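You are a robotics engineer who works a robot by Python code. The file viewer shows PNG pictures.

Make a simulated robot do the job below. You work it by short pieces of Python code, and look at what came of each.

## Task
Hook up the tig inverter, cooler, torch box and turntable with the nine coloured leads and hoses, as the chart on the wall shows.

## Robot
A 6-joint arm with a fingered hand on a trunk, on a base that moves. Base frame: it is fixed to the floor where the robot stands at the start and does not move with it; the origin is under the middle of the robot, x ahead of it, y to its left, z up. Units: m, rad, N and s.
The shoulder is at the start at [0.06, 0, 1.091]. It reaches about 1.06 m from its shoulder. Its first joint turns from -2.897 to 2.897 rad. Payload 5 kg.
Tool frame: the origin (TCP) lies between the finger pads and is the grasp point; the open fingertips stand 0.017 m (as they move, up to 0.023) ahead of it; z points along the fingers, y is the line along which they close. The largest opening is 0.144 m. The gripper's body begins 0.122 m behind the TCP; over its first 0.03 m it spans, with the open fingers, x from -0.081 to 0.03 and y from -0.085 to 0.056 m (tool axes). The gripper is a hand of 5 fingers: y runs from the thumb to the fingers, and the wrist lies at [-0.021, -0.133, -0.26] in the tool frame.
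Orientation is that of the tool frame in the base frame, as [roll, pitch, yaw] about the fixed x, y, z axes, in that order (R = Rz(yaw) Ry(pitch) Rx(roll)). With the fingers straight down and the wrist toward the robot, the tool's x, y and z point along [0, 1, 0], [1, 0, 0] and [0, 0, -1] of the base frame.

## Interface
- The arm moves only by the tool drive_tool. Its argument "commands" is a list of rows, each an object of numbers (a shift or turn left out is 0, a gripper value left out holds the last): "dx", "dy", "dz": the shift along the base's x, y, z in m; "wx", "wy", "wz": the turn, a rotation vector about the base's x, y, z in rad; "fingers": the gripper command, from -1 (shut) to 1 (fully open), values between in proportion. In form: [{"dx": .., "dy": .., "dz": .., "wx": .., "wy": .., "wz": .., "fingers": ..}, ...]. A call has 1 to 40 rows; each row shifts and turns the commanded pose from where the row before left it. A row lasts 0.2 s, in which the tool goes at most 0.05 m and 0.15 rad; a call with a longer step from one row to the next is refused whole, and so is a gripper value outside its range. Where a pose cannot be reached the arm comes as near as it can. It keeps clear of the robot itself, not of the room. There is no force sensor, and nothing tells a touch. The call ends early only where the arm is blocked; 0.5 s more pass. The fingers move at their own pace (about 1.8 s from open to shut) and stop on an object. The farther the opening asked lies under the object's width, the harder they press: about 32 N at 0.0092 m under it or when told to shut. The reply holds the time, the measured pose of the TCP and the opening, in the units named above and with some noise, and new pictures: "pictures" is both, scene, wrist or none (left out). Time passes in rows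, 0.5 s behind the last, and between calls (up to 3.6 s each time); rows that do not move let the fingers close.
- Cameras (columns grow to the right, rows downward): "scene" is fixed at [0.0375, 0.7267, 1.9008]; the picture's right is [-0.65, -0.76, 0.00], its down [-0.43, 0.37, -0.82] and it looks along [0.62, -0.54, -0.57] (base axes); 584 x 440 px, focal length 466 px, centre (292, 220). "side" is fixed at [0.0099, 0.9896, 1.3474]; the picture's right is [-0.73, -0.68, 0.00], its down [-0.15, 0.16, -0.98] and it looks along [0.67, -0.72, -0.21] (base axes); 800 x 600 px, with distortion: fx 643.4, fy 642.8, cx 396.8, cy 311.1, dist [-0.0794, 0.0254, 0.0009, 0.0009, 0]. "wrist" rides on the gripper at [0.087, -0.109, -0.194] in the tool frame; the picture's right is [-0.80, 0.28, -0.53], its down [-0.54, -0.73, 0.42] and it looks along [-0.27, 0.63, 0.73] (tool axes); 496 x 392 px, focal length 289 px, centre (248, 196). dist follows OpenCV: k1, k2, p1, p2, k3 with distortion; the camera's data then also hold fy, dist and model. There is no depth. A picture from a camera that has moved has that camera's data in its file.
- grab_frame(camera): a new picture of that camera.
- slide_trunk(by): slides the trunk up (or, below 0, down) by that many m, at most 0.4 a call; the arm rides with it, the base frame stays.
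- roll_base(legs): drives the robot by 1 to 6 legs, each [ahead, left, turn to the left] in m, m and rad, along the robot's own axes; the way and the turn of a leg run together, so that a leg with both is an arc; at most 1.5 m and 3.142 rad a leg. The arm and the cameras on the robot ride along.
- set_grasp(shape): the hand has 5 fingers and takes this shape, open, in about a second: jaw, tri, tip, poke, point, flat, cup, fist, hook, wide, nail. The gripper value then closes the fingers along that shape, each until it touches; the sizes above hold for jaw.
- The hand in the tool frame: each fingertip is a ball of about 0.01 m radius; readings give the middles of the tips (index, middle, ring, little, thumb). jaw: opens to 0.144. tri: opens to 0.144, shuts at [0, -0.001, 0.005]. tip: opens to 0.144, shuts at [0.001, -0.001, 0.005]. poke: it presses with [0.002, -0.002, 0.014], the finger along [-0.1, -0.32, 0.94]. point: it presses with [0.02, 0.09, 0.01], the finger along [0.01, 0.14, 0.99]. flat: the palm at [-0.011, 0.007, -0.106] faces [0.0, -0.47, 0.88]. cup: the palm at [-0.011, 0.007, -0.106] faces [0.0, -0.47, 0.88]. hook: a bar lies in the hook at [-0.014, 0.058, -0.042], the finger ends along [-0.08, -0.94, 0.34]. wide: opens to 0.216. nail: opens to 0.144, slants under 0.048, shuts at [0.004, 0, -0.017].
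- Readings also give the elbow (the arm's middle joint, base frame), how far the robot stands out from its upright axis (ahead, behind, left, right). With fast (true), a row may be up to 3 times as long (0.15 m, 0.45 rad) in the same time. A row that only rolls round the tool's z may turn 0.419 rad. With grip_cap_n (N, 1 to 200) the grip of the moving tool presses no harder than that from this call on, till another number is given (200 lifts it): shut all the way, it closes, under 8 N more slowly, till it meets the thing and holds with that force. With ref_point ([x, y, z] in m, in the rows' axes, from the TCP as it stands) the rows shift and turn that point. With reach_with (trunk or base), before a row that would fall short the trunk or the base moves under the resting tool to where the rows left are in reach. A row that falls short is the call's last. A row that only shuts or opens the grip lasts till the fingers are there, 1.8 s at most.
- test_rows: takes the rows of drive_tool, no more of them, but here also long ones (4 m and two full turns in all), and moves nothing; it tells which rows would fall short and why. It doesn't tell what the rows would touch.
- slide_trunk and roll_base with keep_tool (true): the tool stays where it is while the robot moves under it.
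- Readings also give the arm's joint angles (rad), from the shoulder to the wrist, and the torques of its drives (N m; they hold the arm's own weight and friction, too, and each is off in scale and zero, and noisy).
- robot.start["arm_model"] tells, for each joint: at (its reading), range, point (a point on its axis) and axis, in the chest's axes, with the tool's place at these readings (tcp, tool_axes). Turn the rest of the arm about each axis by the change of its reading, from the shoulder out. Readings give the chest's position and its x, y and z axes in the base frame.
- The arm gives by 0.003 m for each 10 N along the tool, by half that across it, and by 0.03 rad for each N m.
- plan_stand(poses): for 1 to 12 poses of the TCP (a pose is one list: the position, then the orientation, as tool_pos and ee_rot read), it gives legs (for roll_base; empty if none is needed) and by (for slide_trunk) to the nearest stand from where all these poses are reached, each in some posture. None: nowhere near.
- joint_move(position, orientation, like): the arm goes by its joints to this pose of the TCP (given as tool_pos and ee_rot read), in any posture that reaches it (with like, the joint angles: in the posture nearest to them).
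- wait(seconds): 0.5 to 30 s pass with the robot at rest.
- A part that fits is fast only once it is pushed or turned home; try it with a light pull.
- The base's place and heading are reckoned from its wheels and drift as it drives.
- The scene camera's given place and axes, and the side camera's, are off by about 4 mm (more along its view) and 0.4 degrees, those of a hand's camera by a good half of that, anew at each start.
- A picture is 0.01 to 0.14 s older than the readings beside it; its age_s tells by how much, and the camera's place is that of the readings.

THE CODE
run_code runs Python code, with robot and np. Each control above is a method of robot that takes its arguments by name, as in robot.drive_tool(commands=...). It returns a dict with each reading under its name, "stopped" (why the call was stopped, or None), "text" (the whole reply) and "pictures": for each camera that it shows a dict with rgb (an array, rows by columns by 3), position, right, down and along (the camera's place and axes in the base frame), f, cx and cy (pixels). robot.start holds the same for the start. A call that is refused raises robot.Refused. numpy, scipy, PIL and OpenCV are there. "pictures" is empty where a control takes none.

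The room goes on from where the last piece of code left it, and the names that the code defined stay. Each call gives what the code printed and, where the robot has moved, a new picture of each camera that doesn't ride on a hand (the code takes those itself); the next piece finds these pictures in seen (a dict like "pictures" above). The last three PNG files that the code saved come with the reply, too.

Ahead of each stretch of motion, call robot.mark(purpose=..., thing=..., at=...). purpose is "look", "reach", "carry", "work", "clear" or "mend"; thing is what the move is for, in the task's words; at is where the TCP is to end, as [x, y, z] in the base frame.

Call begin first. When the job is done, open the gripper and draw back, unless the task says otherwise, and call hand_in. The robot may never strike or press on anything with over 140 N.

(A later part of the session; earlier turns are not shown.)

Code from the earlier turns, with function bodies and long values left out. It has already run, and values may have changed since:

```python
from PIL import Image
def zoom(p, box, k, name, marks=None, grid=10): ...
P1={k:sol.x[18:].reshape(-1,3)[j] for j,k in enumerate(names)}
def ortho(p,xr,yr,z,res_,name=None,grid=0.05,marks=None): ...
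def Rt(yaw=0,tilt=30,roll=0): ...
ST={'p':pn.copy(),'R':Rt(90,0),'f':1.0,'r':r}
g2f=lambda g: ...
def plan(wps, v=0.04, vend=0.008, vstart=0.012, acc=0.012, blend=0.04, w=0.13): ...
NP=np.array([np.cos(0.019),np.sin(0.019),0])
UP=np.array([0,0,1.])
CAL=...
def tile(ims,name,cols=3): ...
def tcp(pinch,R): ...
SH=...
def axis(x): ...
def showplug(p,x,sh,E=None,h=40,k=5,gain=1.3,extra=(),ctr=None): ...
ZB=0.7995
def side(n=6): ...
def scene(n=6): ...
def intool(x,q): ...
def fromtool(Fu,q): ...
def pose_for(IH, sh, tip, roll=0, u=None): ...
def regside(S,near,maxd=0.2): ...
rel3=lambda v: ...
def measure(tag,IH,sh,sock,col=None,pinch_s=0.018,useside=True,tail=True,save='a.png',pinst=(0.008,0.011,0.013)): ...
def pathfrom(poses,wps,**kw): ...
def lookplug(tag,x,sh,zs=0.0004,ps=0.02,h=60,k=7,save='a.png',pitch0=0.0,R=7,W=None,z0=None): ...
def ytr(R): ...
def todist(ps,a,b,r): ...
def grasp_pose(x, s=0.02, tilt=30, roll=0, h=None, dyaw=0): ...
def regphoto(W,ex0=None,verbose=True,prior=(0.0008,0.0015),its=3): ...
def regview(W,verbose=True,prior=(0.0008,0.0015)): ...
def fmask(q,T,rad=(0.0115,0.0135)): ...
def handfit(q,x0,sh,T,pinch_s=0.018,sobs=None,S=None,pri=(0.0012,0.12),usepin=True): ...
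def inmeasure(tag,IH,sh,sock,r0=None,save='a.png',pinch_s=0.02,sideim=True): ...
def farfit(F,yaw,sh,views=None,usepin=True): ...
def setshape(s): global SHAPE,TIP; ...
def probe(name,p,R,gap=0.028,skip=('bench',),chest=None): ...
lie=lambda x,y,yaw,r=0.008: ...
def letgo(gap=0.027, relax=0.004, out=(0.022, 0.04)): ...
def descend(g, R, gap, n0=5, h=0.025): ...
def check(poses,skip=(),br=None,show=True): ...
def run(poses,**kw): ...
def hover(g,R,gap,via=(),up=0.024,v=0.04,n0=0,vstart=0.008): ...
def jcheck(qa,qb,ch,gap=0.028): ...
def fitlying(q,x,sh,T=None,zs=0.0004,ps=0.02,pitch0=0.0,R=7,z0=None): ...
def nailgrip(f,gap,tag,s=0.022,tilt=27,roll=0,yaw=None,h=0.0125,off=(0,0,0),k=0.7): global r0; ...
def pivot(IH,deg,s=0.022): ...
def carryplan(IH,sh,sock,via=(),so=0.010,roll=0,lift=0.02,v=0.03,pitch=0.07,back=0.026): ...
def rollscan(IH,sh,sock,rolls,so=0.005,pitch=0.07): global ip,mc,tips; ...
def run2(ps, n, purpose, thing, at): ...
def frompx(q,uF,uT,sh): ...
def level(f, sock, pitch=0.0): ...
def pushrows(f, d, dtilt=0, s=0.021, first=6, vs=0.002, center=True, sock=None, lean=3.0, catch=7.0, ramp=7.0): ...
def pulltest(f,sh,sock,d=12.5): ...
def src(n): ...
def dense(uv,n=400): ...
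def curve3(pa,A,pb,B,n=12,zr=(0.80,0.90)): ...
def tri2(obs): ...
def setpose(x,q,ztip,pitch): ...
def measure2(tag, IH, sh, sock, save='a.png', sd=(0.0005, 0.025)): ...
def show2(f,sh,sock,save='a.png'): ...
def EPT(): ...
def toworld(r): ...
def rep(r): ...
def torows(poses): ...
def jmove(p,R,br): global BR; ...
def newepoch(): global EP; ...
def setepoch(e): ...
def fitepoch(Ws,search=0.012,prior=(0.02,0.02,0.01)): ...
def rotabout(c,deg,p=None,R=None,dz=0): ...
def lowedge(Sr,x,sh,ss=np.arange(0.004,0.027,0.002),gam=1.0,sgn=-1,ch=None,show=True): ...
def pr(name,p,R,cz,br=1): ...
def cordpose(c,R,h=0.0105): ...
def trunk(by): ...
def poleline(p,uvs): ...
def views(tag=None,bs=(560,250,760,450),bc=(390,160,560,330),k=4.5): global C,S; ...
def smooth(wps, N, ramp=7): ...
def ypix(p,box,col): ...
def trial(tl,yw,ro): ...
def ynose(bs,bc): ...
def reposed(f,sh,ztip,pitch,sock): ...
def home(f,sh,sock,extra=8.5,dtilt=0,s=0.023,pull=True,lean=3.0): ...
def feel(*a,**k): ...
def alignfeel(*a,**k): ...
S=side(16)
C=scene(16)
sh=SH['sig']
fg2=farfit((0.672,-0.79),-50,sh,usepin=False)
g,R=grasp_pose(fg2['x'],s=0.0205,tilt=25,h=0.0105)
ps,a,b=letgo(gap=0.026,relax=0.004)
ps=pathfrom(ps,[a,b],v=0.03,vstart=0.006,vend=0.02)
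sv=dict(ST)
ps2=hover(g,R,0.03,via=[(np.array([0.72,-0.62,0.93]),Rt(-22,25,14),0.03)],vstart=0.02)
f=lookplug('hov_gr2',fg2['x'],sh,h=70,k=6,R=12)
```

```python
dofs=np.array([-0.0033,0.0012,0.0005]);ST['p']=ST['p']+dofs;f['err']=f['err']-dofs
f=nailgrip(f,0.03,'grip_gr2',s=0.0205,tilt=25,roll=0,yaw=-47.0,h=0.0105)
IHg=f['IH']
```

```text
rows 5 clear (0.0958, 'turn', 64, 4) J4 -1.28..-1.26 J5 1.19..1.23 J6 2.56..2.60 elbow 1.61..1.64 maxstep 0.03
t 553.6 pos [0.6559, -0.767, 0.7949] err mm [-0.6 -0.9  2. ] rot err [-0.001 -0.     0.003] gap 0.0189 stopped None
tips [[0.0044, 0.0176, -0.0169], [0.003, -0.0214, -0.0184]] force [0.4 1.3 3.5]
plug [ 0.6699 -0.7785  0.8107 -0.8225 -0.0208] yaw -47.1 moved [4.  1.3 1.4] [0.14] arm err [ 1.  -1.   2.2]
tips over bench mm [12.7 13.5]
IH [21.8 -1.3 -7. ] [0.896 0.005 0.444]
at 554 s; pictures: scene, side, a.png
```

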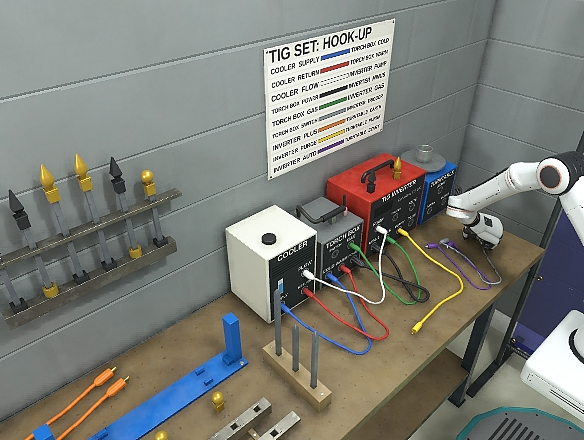

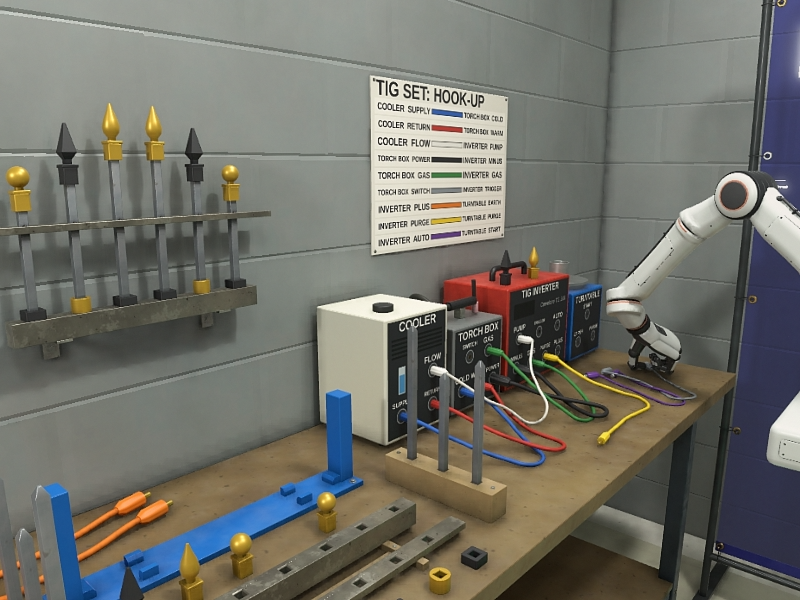

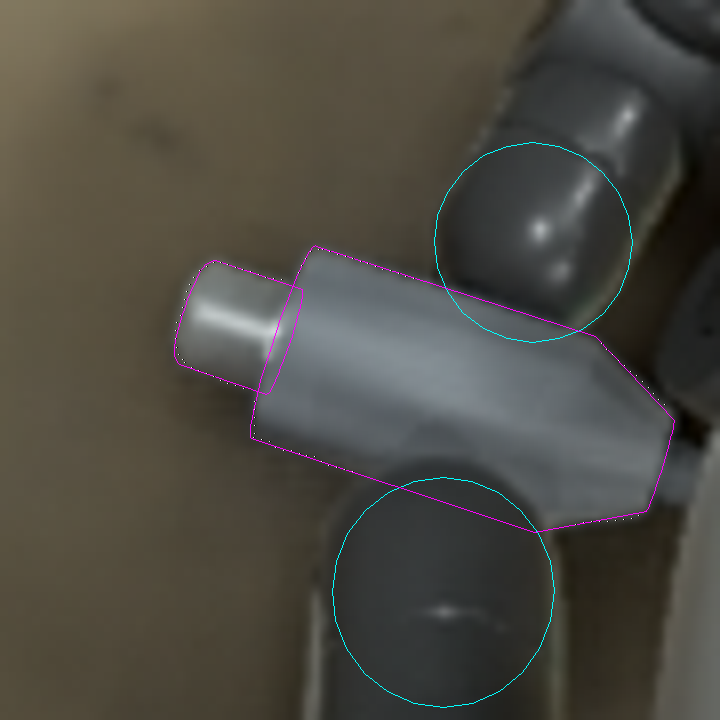

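```python
p0=ST['p'].copy()
ps=plan([(p0+[0,0,0.02],None,None,0.01),(np.array([0.66,-0.74,1.0]),Rt(-30,32,8)),(np.array([0.665,-0.70,1.16]),Rt(-12,40,15)),(np.array([0.665,-0.69,1.27]),Rt(-6,44,18),None,0.02)],v=0.035,vstart=0.006,vend=0.01,acc=0.008,blend=0.06)
check(ps[2:],skip=('bench',))
robot.mark(purpose='carry',thing='grey lead, drawn out of the purple lead on the way to TORCH BOX SWITCH',at=[0.66,-0.68,1.45])
r=run(ps,grip_cap_n=200)
S=side(2);C=scene(2);zoom(S,(570,290,720,420),7,'a.png',grid=0);zoom(C,(410,180,530,305),8,'b.png',grid=0)
```

```text
rows 18 clear (0.1038, 'inv', 64, 0) J4 -1.27..-0.53 J5 0.84..1.19 J6 1.46..2.56 elbow 1.67..1.93 maxstep 0.12
t 558.0 pos [0.664, -0.69, 1.268] err mm [-1.  0. -2.] rot err [ 0.001  0.003 -0.002] gap 0.0121 stopped None
at 559 s; pictures: scene, side, a.png, b.png
```

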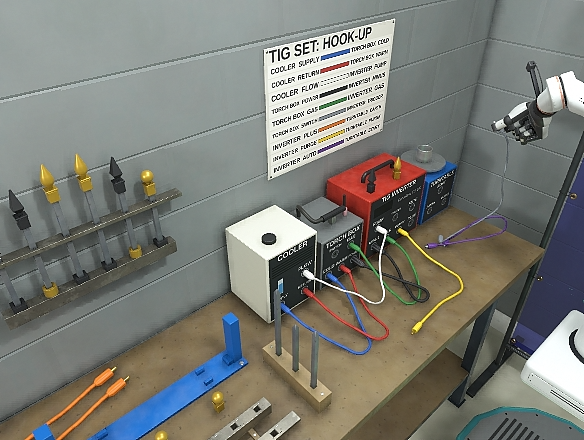

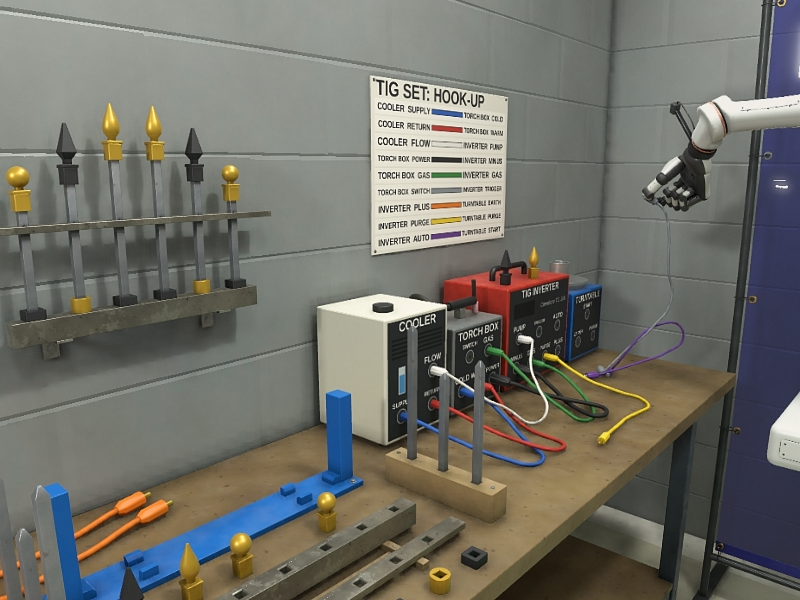

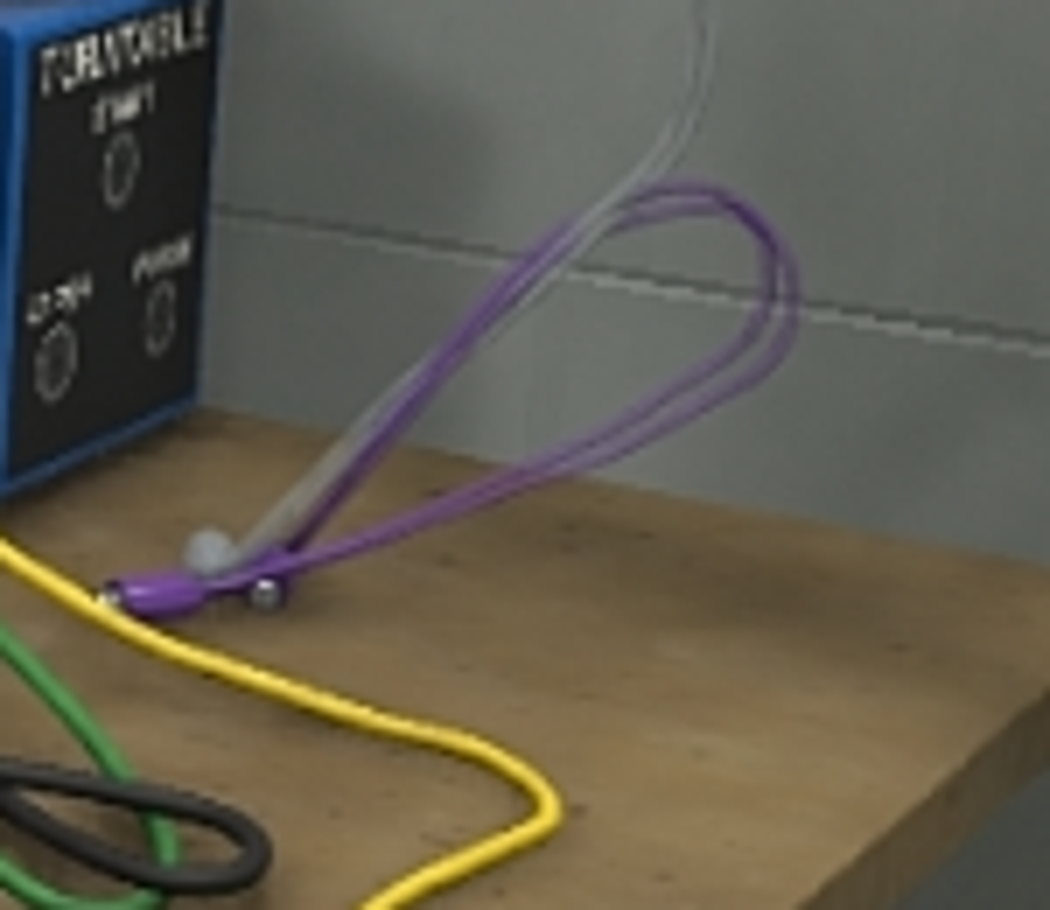

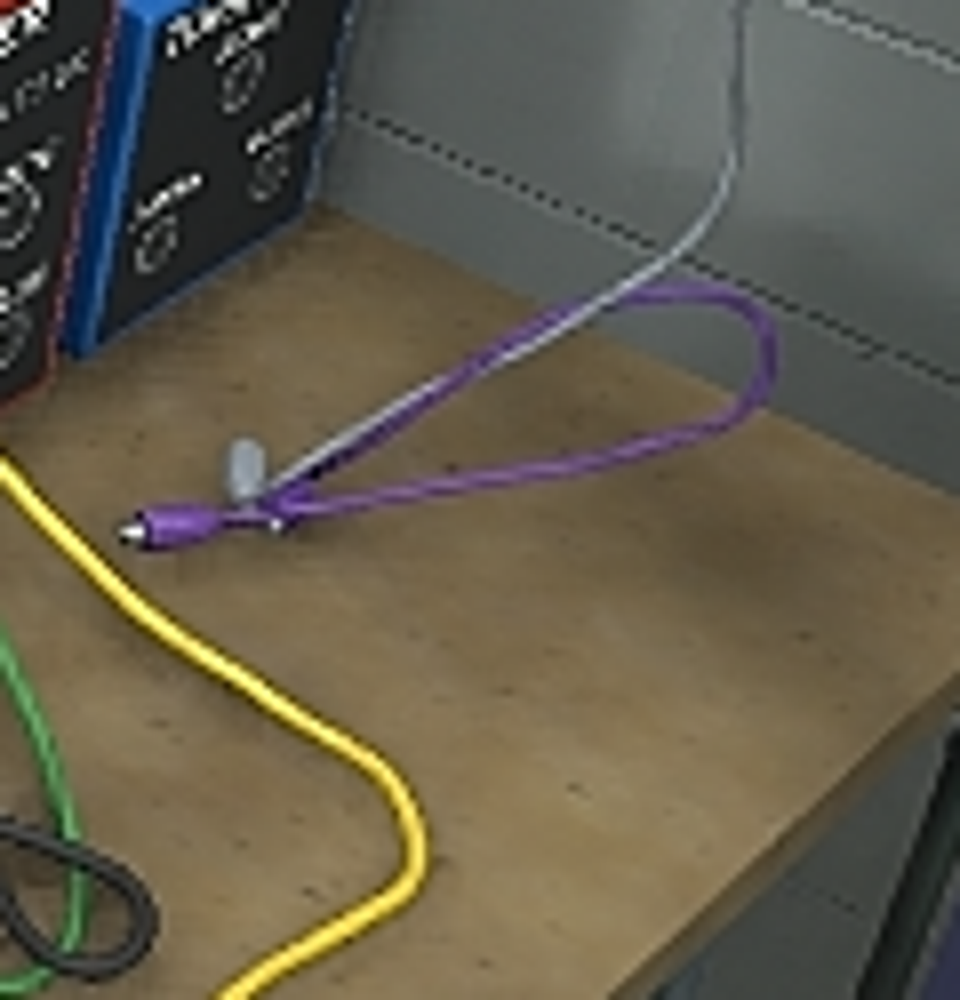

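```python
ps=plan([(np.array([0.665,-0.685,1.40]),Rt(-3,48,20))],v=0.014,vstart=0.006,vend=0.008,acc=0.006)
check(ps,skip=('bench',));r=run(ps)
S=side(1);C=scene(1);zoom(S,(570,260,720,420),6,'a.png',grid=0);zoom(C,(410,160,540,305),7,'b.png',grid=0)
```

```text
rows 10 clear (0.2098, 'screen', 41, 7) J4 -0.53..-0.49 J5 1.01..1.27 J6 1.24..1.44 elbow 1.36..1.69 maxstep 0.04
t 565.3 pos [0.6646, -0.6855, 1.3978] err mm [-0.4 -0.5 -2.2] rot err [-0.003  0.    -0.002] gap 0.0119 stopped None
at 566 s; pictures: scene, side, a.png, b.png
```

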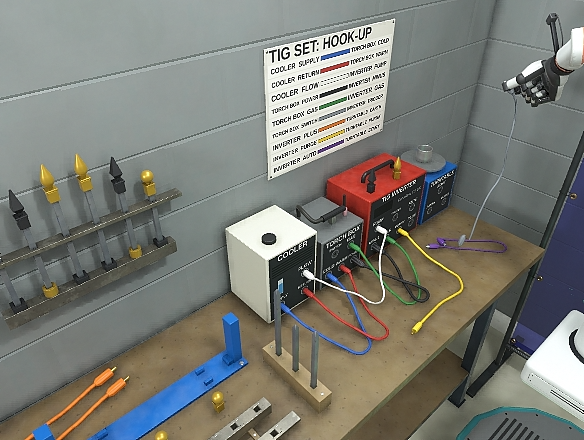

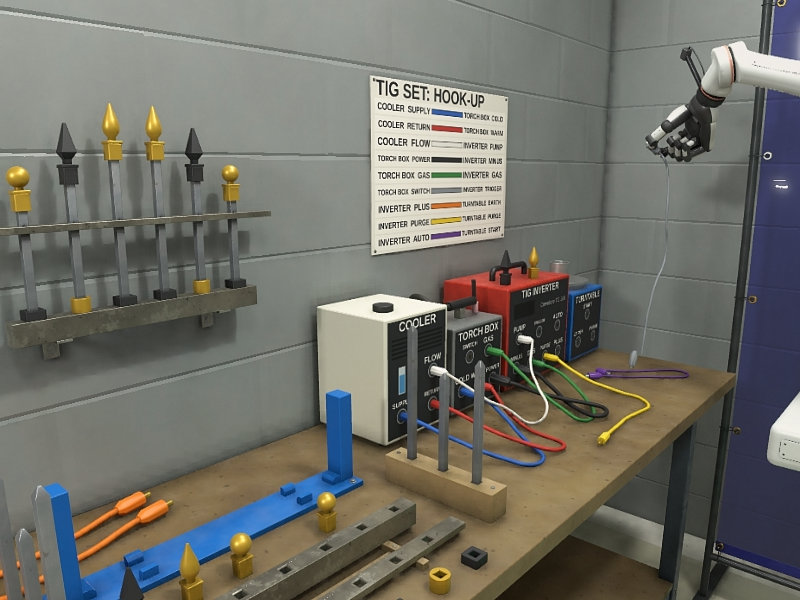

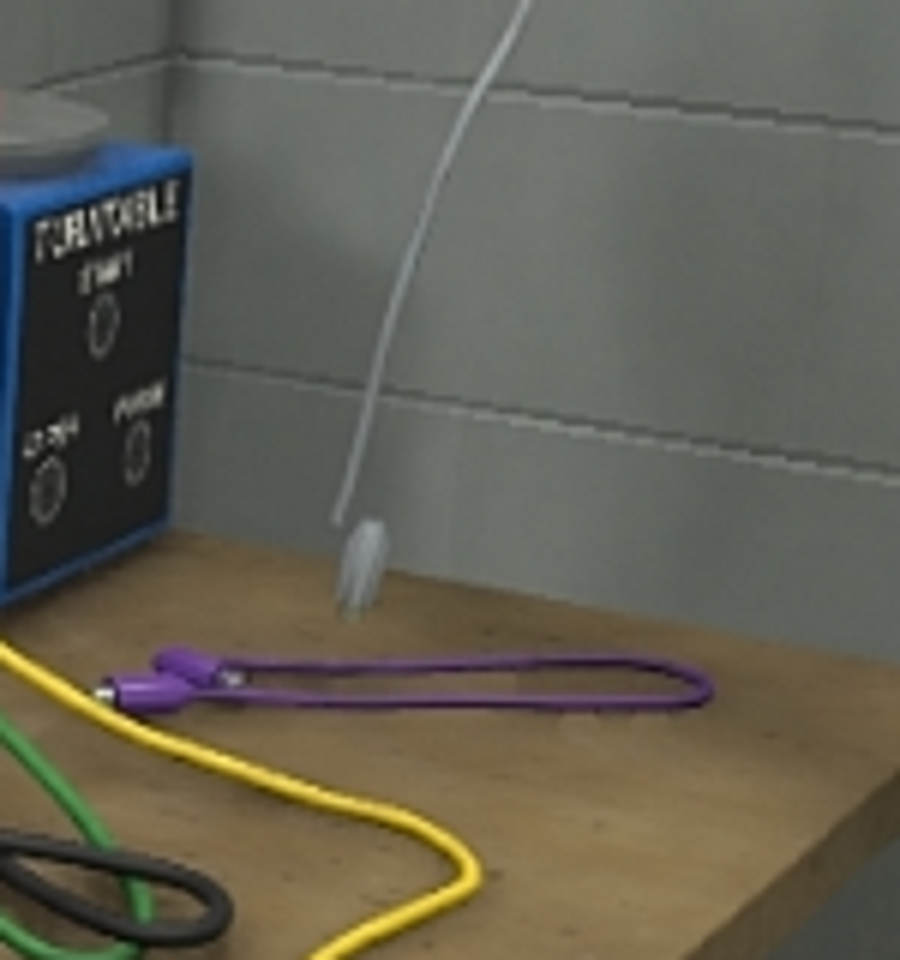

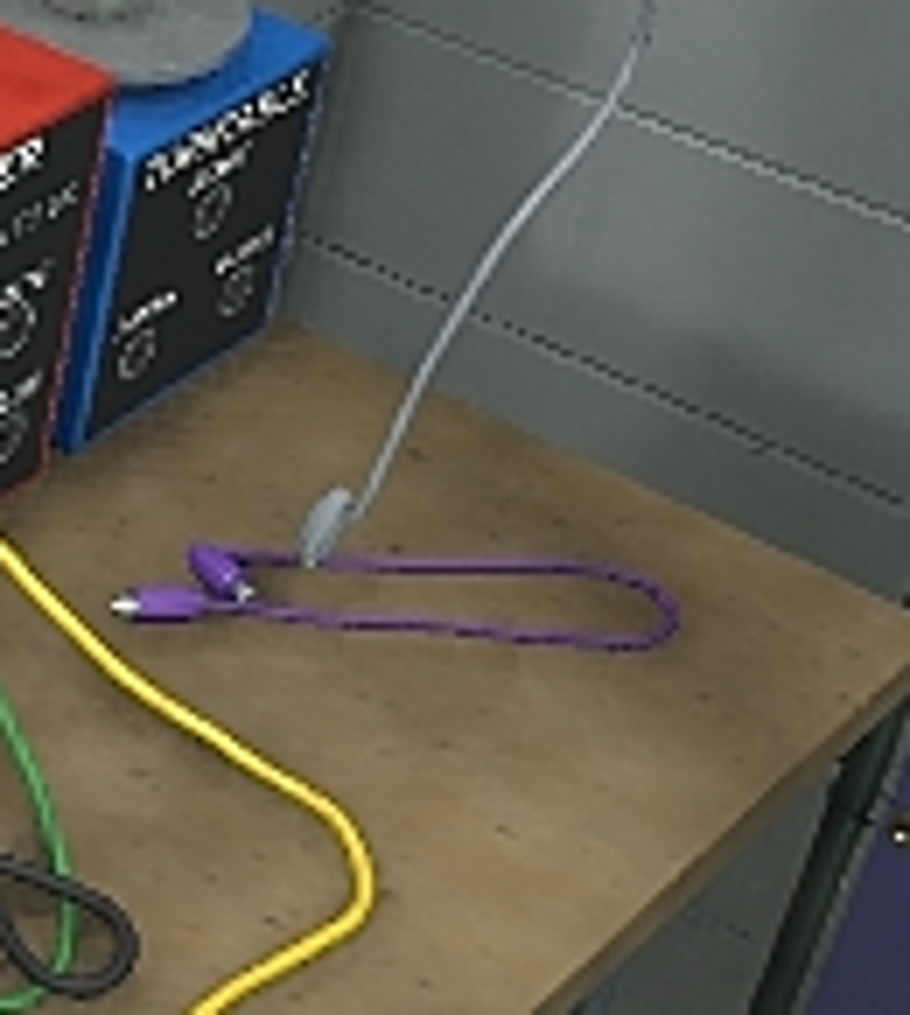

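```python
psD=smooth([(np.array([0.61,-0.47,1.44]),Rt(0,44,22)),(np.array([0.545,0.01,1.42]),Rt(35,45,22))],25)
check(psD,skip=('bench',));print(max(np.linalg.norm(psD[i+1][0]-psD[i][0]) for i in range(24)))
robot.mark(purpose='carry',thing='grey lead, its loose plug laid on the front strip',at=[0.50,-0.11,1.31])
r=run(psD)
S=side(1);C=scene(1);zoom(S,(480,380,640,500),6,'a.png',grid=10);zoom(C,(320,290,440,400),7,'b.png',grid=10)
```

```text
rows 25 clear (0.214, 'screen', 41, 0) J4 -1.13..-0.49 J5 1.28..1.81 J6 1.25..1.72 elbow 1.06..1.41 maxstep 0.10
0.037383853487507696
t 572.0 pos [0.5438, 0.01, 1.4215] err mm [-1.2  0.   1.5] rot err [-0.003 -0.001  0.   ] gap 0.0119 stopped None
at 572 s; pictures: scene, side, a.png, b.png
```

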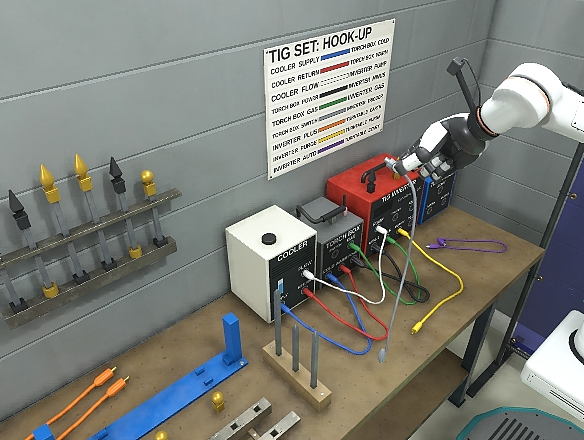

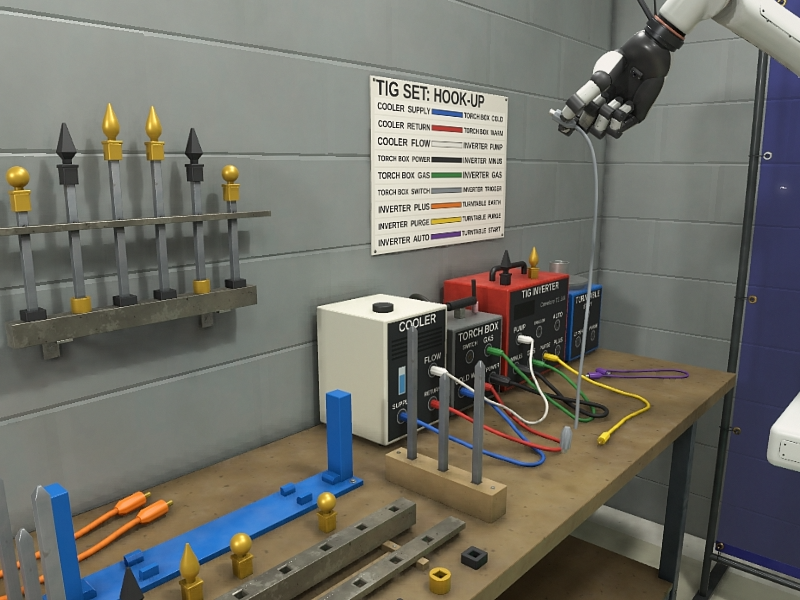

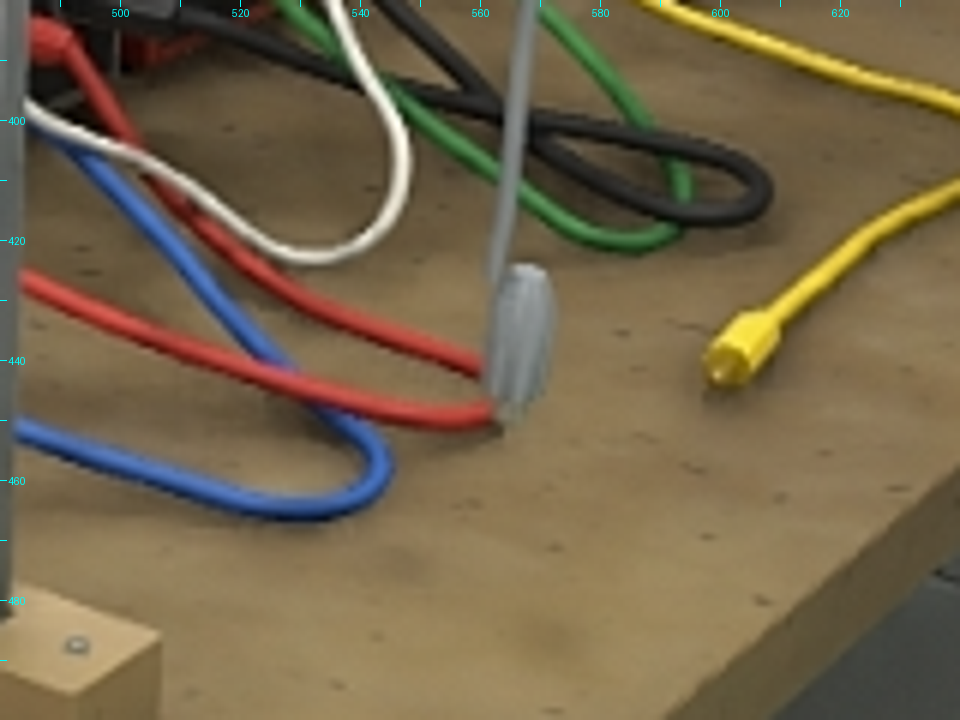

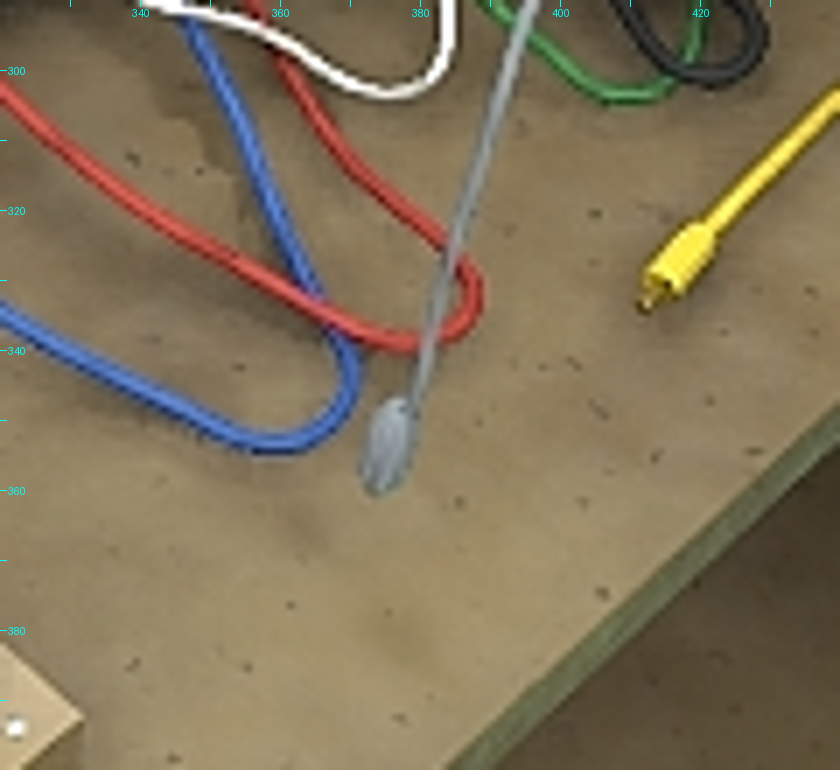

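```python
print(tri2([(S,(565,451)),(C,(374.5,361))]))
S=side(1);C=scene(1);zoom(S,(520,400,620,480),8,'a.png',grid=10);zoom(C,(340,320,420,390),9,'b.png',grid=10)
```

```text
(array([0.501 , 0.0281, 0.8679]), [2.35, 1.55])
at 576 s; pictures: a.png, b.png
```

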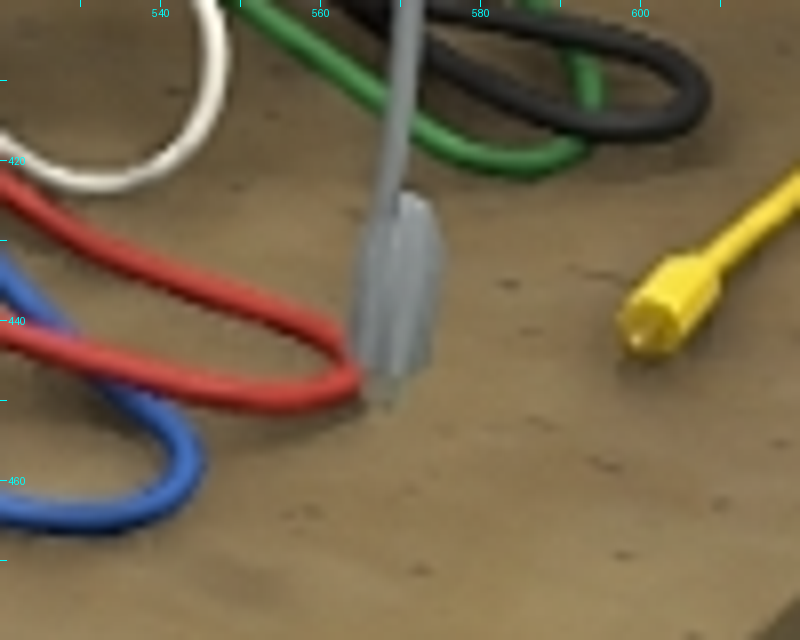

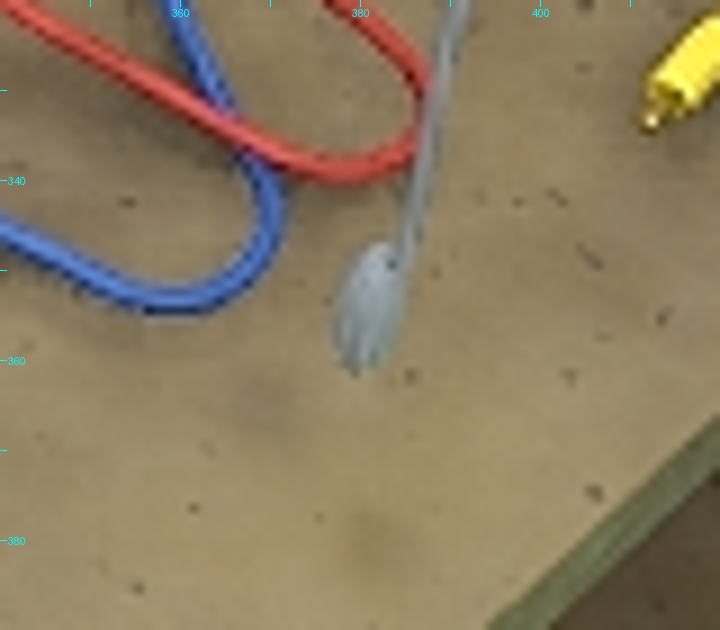

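```python
psE=plan([(np.array([0.572,0.005,1.358]),Rt(33,42,22)),(np.array([0.558,-0.04,1.338]),Rt(30,38,22)),(np.array([0.535,-0.11,1.295]),Rt(26,33,22))],v=0.016,vstart=0.004,vend=0.008,acc=0.004,blend=0.02)
check(psE,skip=('bench',));r=run(psE)
S=side(1);C=scene(1);zoom(S,(500,380,660,500),6,'a.png',grid=0);ortho(C,(0.42,0.70),(-0.35,0.10),ZB+0.008,0.0005,'b.png',grid=0.05)
```

```text
rows 15 clear (0.3544, 'rod3', 8, 5) J4 -1.12..-0.98 J5 1.67..1.79 J6 1.71..1.78 elbow 1.08..1.57 maxstep 0.04
t 583.7 pos [0.5322, -0.1111, 1.294] err mm [-2.8 -1.1 -1. ] rot err [-0.004 -0.002 -0.004] gap 0.0117 stopped None
at 584 s; pictures: scene, side, a.png, b.png
```

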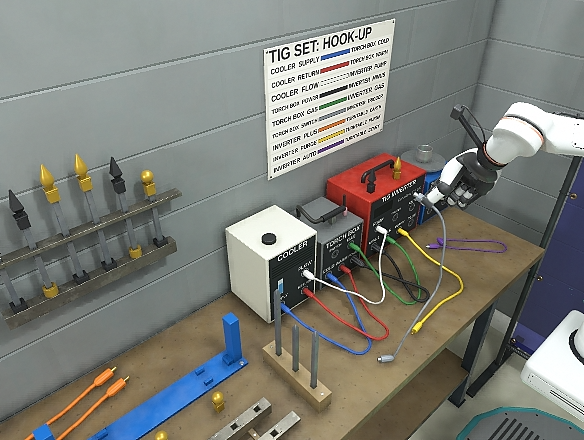

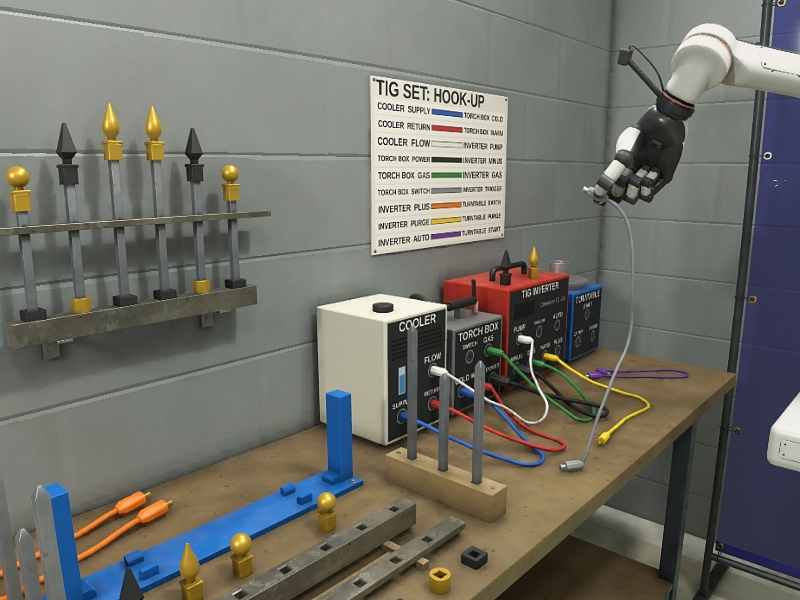

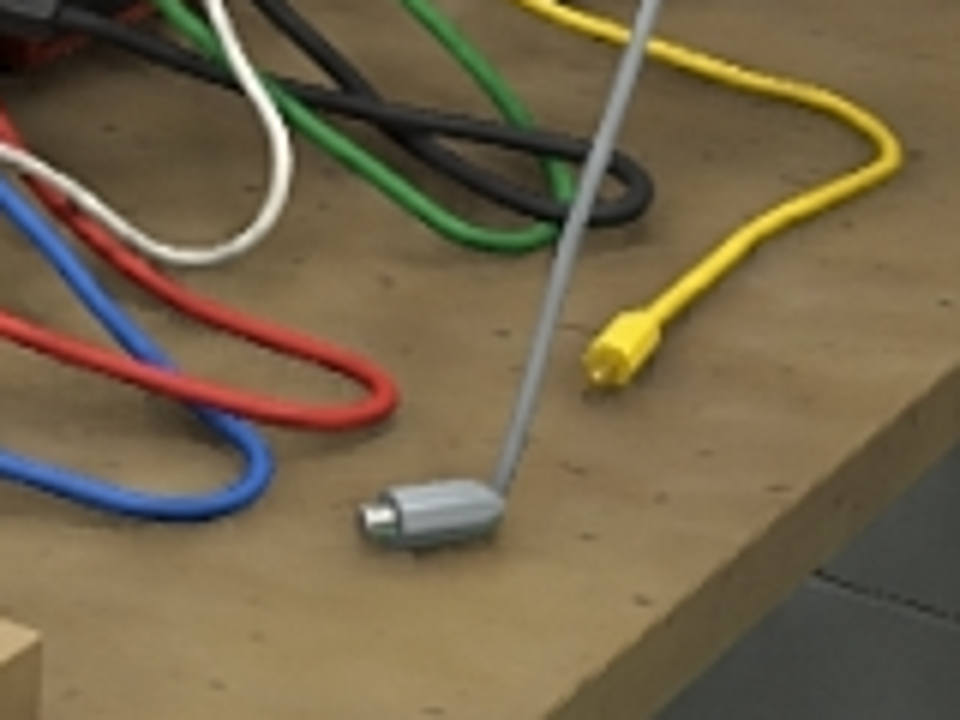

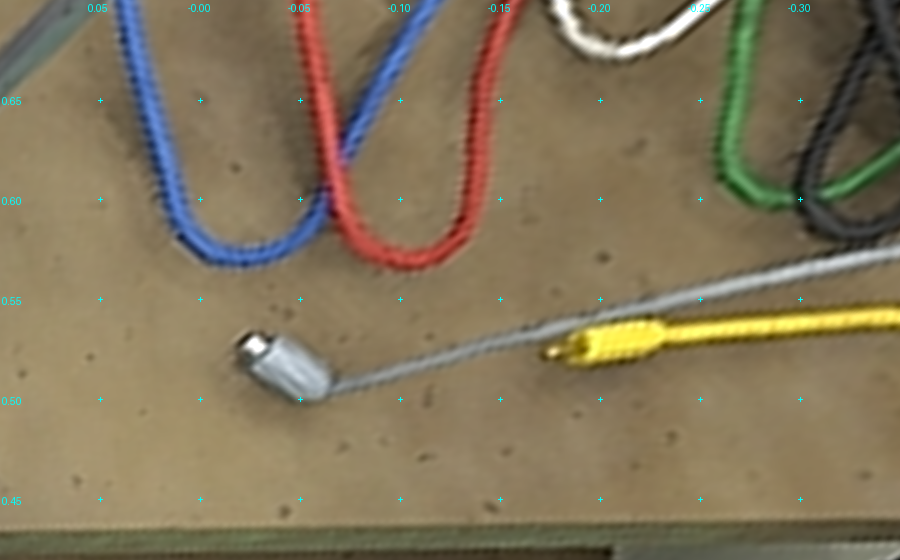

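```python
sock='SWITCH';IH=pivot(IHg,1,0.0205);u=axis(np.r_[0,0,0,CAL['ang'],0.03])
pM,RM_=pose_for(IH,sh,P1[sock]-NP*0.045+UP*0.035,roll=33,u=u)
ps=plan([(np.array([0.585,-0.255,1.19]),Rt(24,27,26)),(np.array([0.69,-0.26,1.03]),Rt(15,26,30)),(pM,RM_,None,0.02)],v=0.035,vstart=0.008,vend=0.005,acc=0.008,blend=0.05)
check(ps);print(pM,ytr(RM_));rollscan(IH,sh,sock,(0,10,15),so=0.008)
robot.mark(purpose='carry',thing='grey lead plug to TORCH BOX SWITCH',at=[round(float(v),3) for v in tcp(P1[sock]-NP*0.035,Rt(0,26,10))])
r=run(ps)
f=measure('m_SWITCH',IH,sh,sock,pinch_s=0.0205,useside=False);lowedge(f['S'],f['x'],sh)
C=scene();ortho(C,(0.42,0.88),(-0.45,0.12),ZB+0.008,0.0007,'b.png',grid=0.05)
```

```text
rows 21 clear (0.0642, 'tbox', 0, 20) J4 -0.95..-0.50 J5 0.90..1.65 J6 1.51..2.26 elbow 1.56..1.91 maxstep 0.09
[ 0.7704 -0.1494  0.954 ] [ 2.3 27.6 32.9]
0 [ 1.1 29.4 -0. ] side [ -9.2 -11.1 -11.9  -7.3   9.9  12.5] scene [-10.9 -11.9]
rows 1 clear (0.0068, 'tbox', 0, 0) J4 -1.29..-1.29 J5 1.54..1.54 J6 2.19..2.19 elbow 1.05..1.05 maxstep 0.00
10 [ 1.8 29.5  9.9] side [ -9.4 -11.7 -12.   -8.2   9.7  12.5] scene [-7.3 -9.3]
rows 1 clear (0.0065, 'tbox', 0, 0) J4 -1.11..-1.11 J5 1.33..1.33 J6 2.27..2.27 elbow 1.18..1.18 maxstep 0.00
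15 [ 2.2 29.6 14.9] side [ -9.3 -10.9 -10.1 -10.2   9.7  12.5] scene [ -9.2 -11.5]
rows 1 clear (0.0064, 'tbox', 0, 0) J4 -1.02..-1.02 J5 1.23..1.23 J6 2.30..2.30 elbow 1.23..1.23 maxstep 0.00
t 589.2 pos [0.7697, -0.1509, 0.954] err mm [-0.7 -1.5  0. ] rot err [-0.006 -0.003 -0.001] gap 0.0118 stopped None
reg ['COLD', 'WARM', 'SWITCH', 'TGAS'] ex [ 0.8  1.3  0.6  1.  -0.9 -0.2] px 0.07
wrist only [-44.6  -5.3  30.5] [-10.7  -5. ] [0.11] 52.2
tool tilt 22.9 fingers [[0.0038, 0.0151, -0.0159], [0.0053, -0.0188, -0.0185]] arm err [-0.9 -1.  -1.1]
[-5.5 -5.2 -0.  -0.3 -6.1 -5.9 -5.7 -5.6 -6.1 -6.4 -6.5 -6.7] at face -2.4 mm, pitch corr 9.8 deg, mean -5.0
at 589 s; pictures: scene, side, a.png, b.png
```

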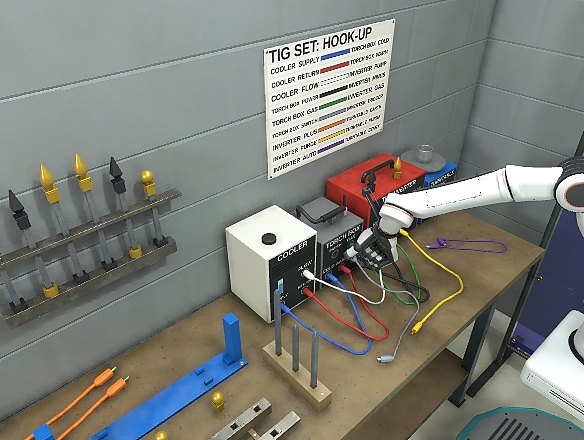

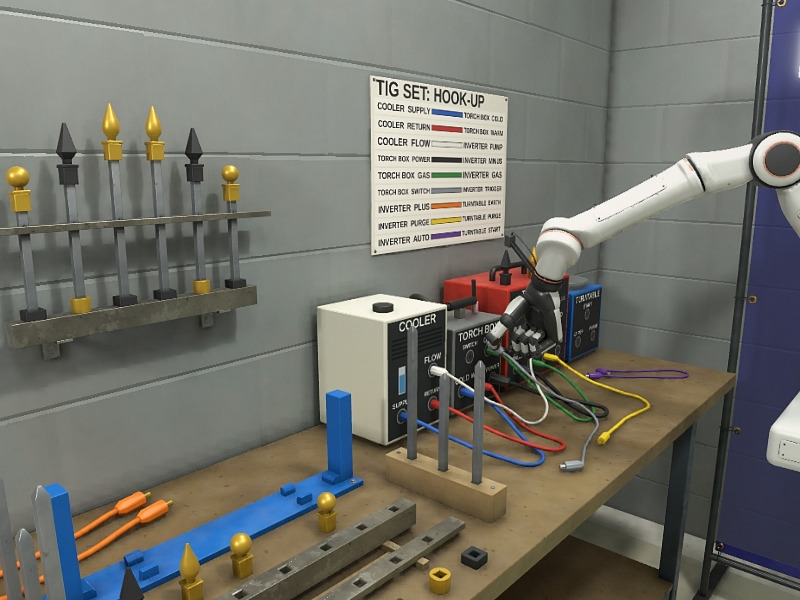

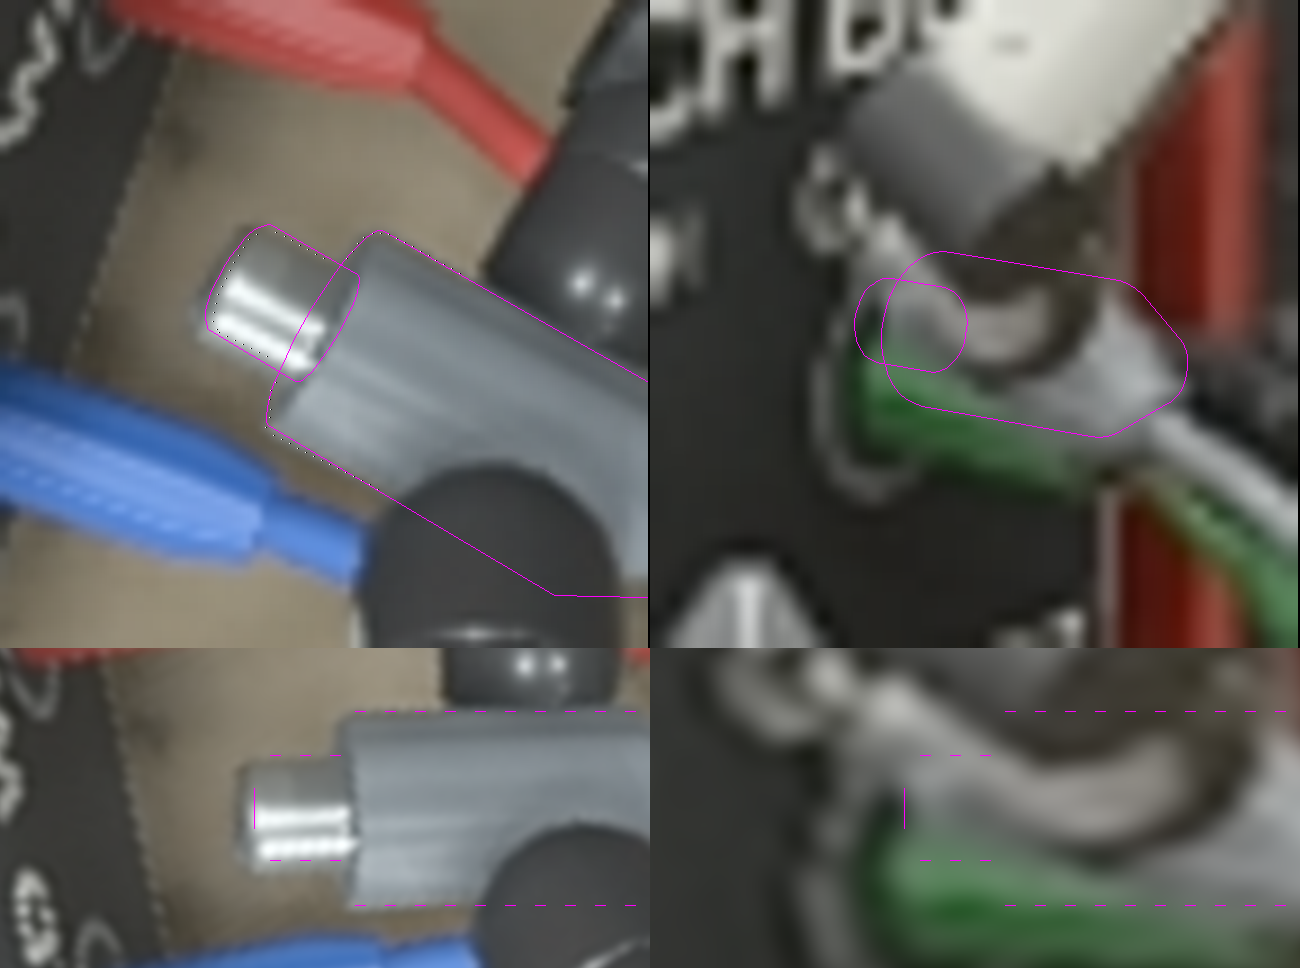

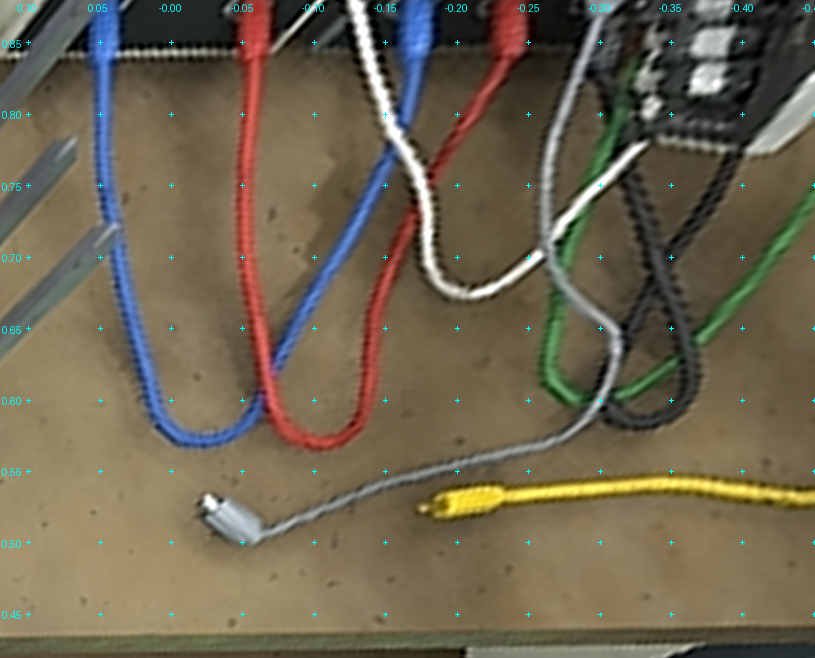

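```python
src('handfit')
q,T,Sr=f['q'],f['T'],f['S'];Sr,_=regside(side(12),P1[sock]);ims=[];FS={}
for a in(14,18,22,26):
    x=fromtool(pivot(IHg,a,0.0205),q);g_=handfit(q,x,sh,T,0.0205,None,None,pri=(0.0007,0.01));FS[a]=g_
    print(a,rel3(g_['tip']-P1[sock]),np.degrees(g_['x'][3:]-[CAL['ang'],0]).round(1),g_['rms'],round(g_['score'],1),intool(g_['x'],q))
    ims+=[showplug(q,g_['x'],sh,None,h=40,k=5,ctr=f['x'][:3]-axis(f['x'])*0.008),showplug(Sr,g_['x'],sh,None,h=16,k=12,ctr=f['x'][:3]-axis(f['x'])*0.008)]
tile(ims,'a.png',4)
```

```text
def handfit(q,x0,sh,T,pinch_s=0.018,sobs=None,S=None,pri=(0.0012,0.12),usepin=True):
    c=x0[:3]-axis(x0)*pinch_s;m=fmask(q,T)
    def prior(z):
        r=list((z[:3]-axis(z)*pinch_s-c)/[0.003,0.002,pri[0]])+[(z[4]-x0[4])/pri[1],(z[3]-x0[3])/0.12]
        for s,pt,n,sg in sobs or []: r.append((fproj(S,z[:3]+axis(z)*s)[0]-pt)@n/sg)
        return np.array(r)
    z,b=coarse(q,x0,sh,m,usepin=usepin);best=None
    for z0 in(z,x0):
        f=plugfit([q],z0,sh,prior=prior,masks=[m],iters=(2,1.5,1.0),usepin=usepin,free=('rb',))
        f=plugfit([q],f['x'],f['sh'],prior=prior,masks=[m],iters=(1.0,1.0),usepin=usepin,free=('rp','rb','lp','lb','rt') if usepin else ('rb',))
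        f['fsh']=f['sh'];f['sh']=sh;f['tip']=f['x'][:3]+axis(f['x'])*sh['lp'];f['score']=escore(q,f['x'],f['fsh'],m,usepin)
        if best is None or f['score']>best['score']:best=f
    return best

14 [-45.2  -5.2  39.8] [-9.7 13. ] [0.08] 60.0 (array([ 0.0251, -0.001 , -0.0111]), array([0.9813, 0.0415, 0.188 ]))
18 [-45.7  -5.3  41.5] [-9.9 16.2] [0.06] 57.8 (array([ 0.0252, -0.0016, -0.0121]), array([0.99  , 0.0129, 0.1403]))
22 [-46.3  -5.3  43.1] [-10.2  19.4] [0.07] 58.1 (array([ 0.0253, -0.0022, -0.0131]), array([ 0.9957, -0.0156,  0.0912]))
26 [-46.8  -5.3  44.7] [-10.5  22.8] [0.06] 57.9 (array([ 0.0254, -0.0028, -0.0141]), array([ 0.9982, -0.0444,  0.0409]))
at 589 s; pictures: a.png
```

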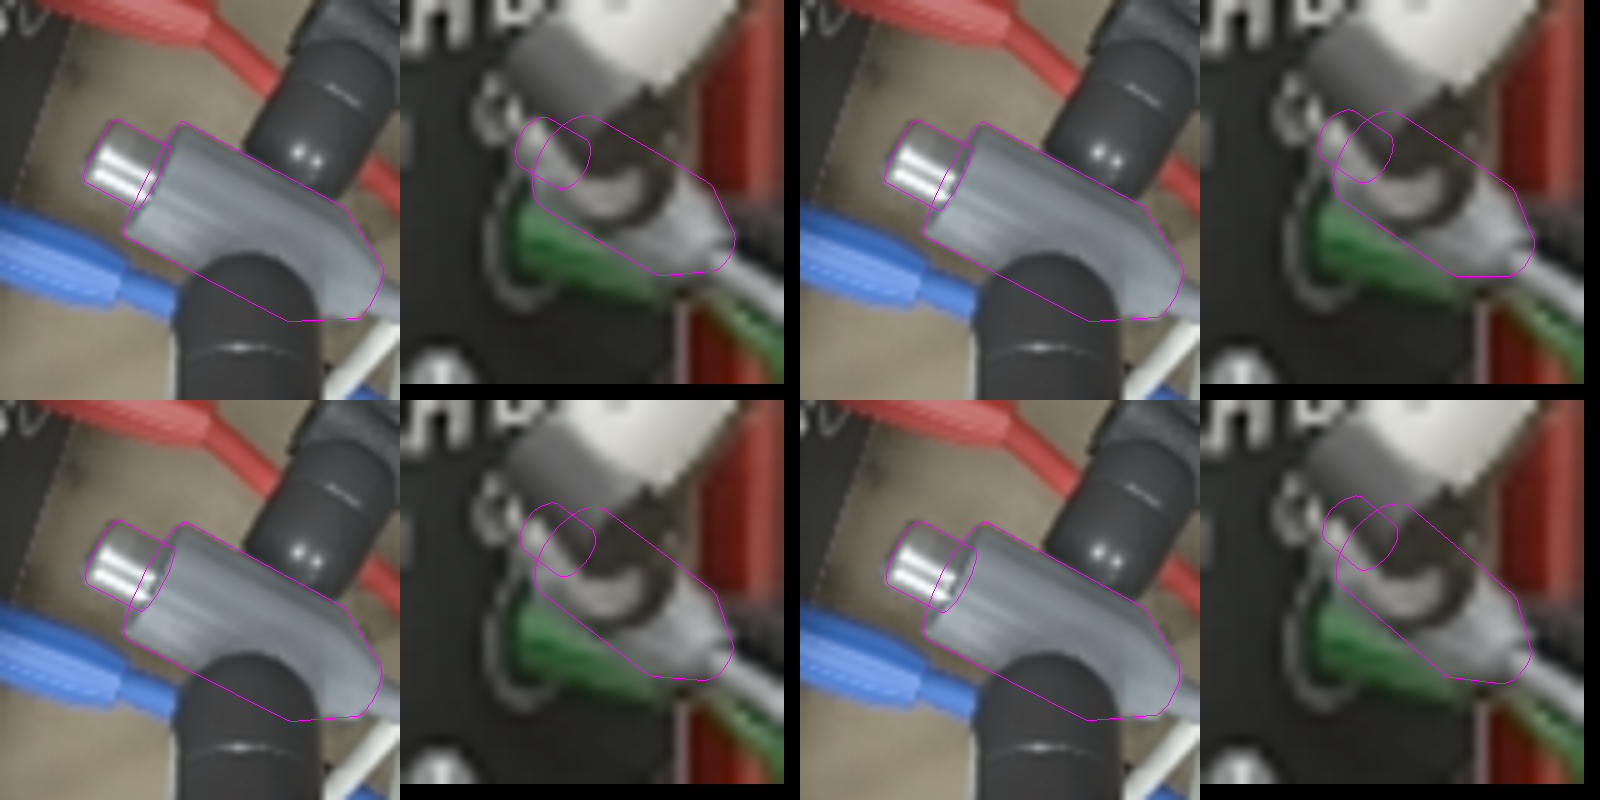

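```python
x=fromtool(pivot(IHg,17,0.0205),q);g_=handfit(q,x,sh,T,0.0205,None,None,pri=(0.0007,0.01));IH=intool(g_['x'],q);print(rel3(g_['tip']-P1[sock]),np.degrees(g_['x'][3:]-[CAL['ang'],0]).round(1),IH)
u=axis(np.r_[0,0,0,CAL['ang'],np.radians(9)]);pS,RS=pose_for(IH,sh,P1[sock]-NP*0.006,roll=10,u=u)
ps=plan([(pS-NP*0.018+UP*0.012,RS,None,0.014),(pS-NP*0.006,RS,None,0.008),(pS,RS,None,0.004)],v=0.014,vstart=0.005,vend=0.002,acc=0.005,blend=0.01,w=0.08)
check(ps+[(pS+NP*0.017+UP*0.005,RS,-1)]);print(ytr(RS),'to green plug',todist([(p_,R_,g2f(0.012)) for p_,R_,_ in ps+[(pS+NP*0.009,RS,-1)]],P1['TGAS'],P1['TGAS']-NP*0.04,0.008))
r=run(ps)
f=measure2('so_SWITCH',IH,sh,sock)
```

```text
[-45.6  -5.2  41.1] [-9.8 15.4] (array([ 0.0252, -0.0015, -0.012 ]), array([0.988 , 0.0184, 0.1536]))
rows 12 clear (0.0091, 'tbox', 0, 11) J4 -1.03..-0.66 J5 0.98..1.53 J6 1.90..2.24 elbow 0.99..1.53 maxstep 0.10
[ 3.4 18.1  9.5] to green plug 0.0013
t 592.0 pos [0.8046, -0.1558, 0.9133] err mm [-1.  -0.1  0.1] rot err [ 0.001 -0.001 -0.002] gap 0.0126 stopped None
photo reg n 387 ex [ 0.1 -0.5 -0.5 -0.4 -0.  -0. ] corr 0.893
tip [-6.2  0.7 -1. ] [1.4 8.4] if no slip [-5.9  0.3 -0.5] [0.14] arm err [ 0.1  0.4 -0.5]
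at 592 s; pictures: scene, side, a.png
```

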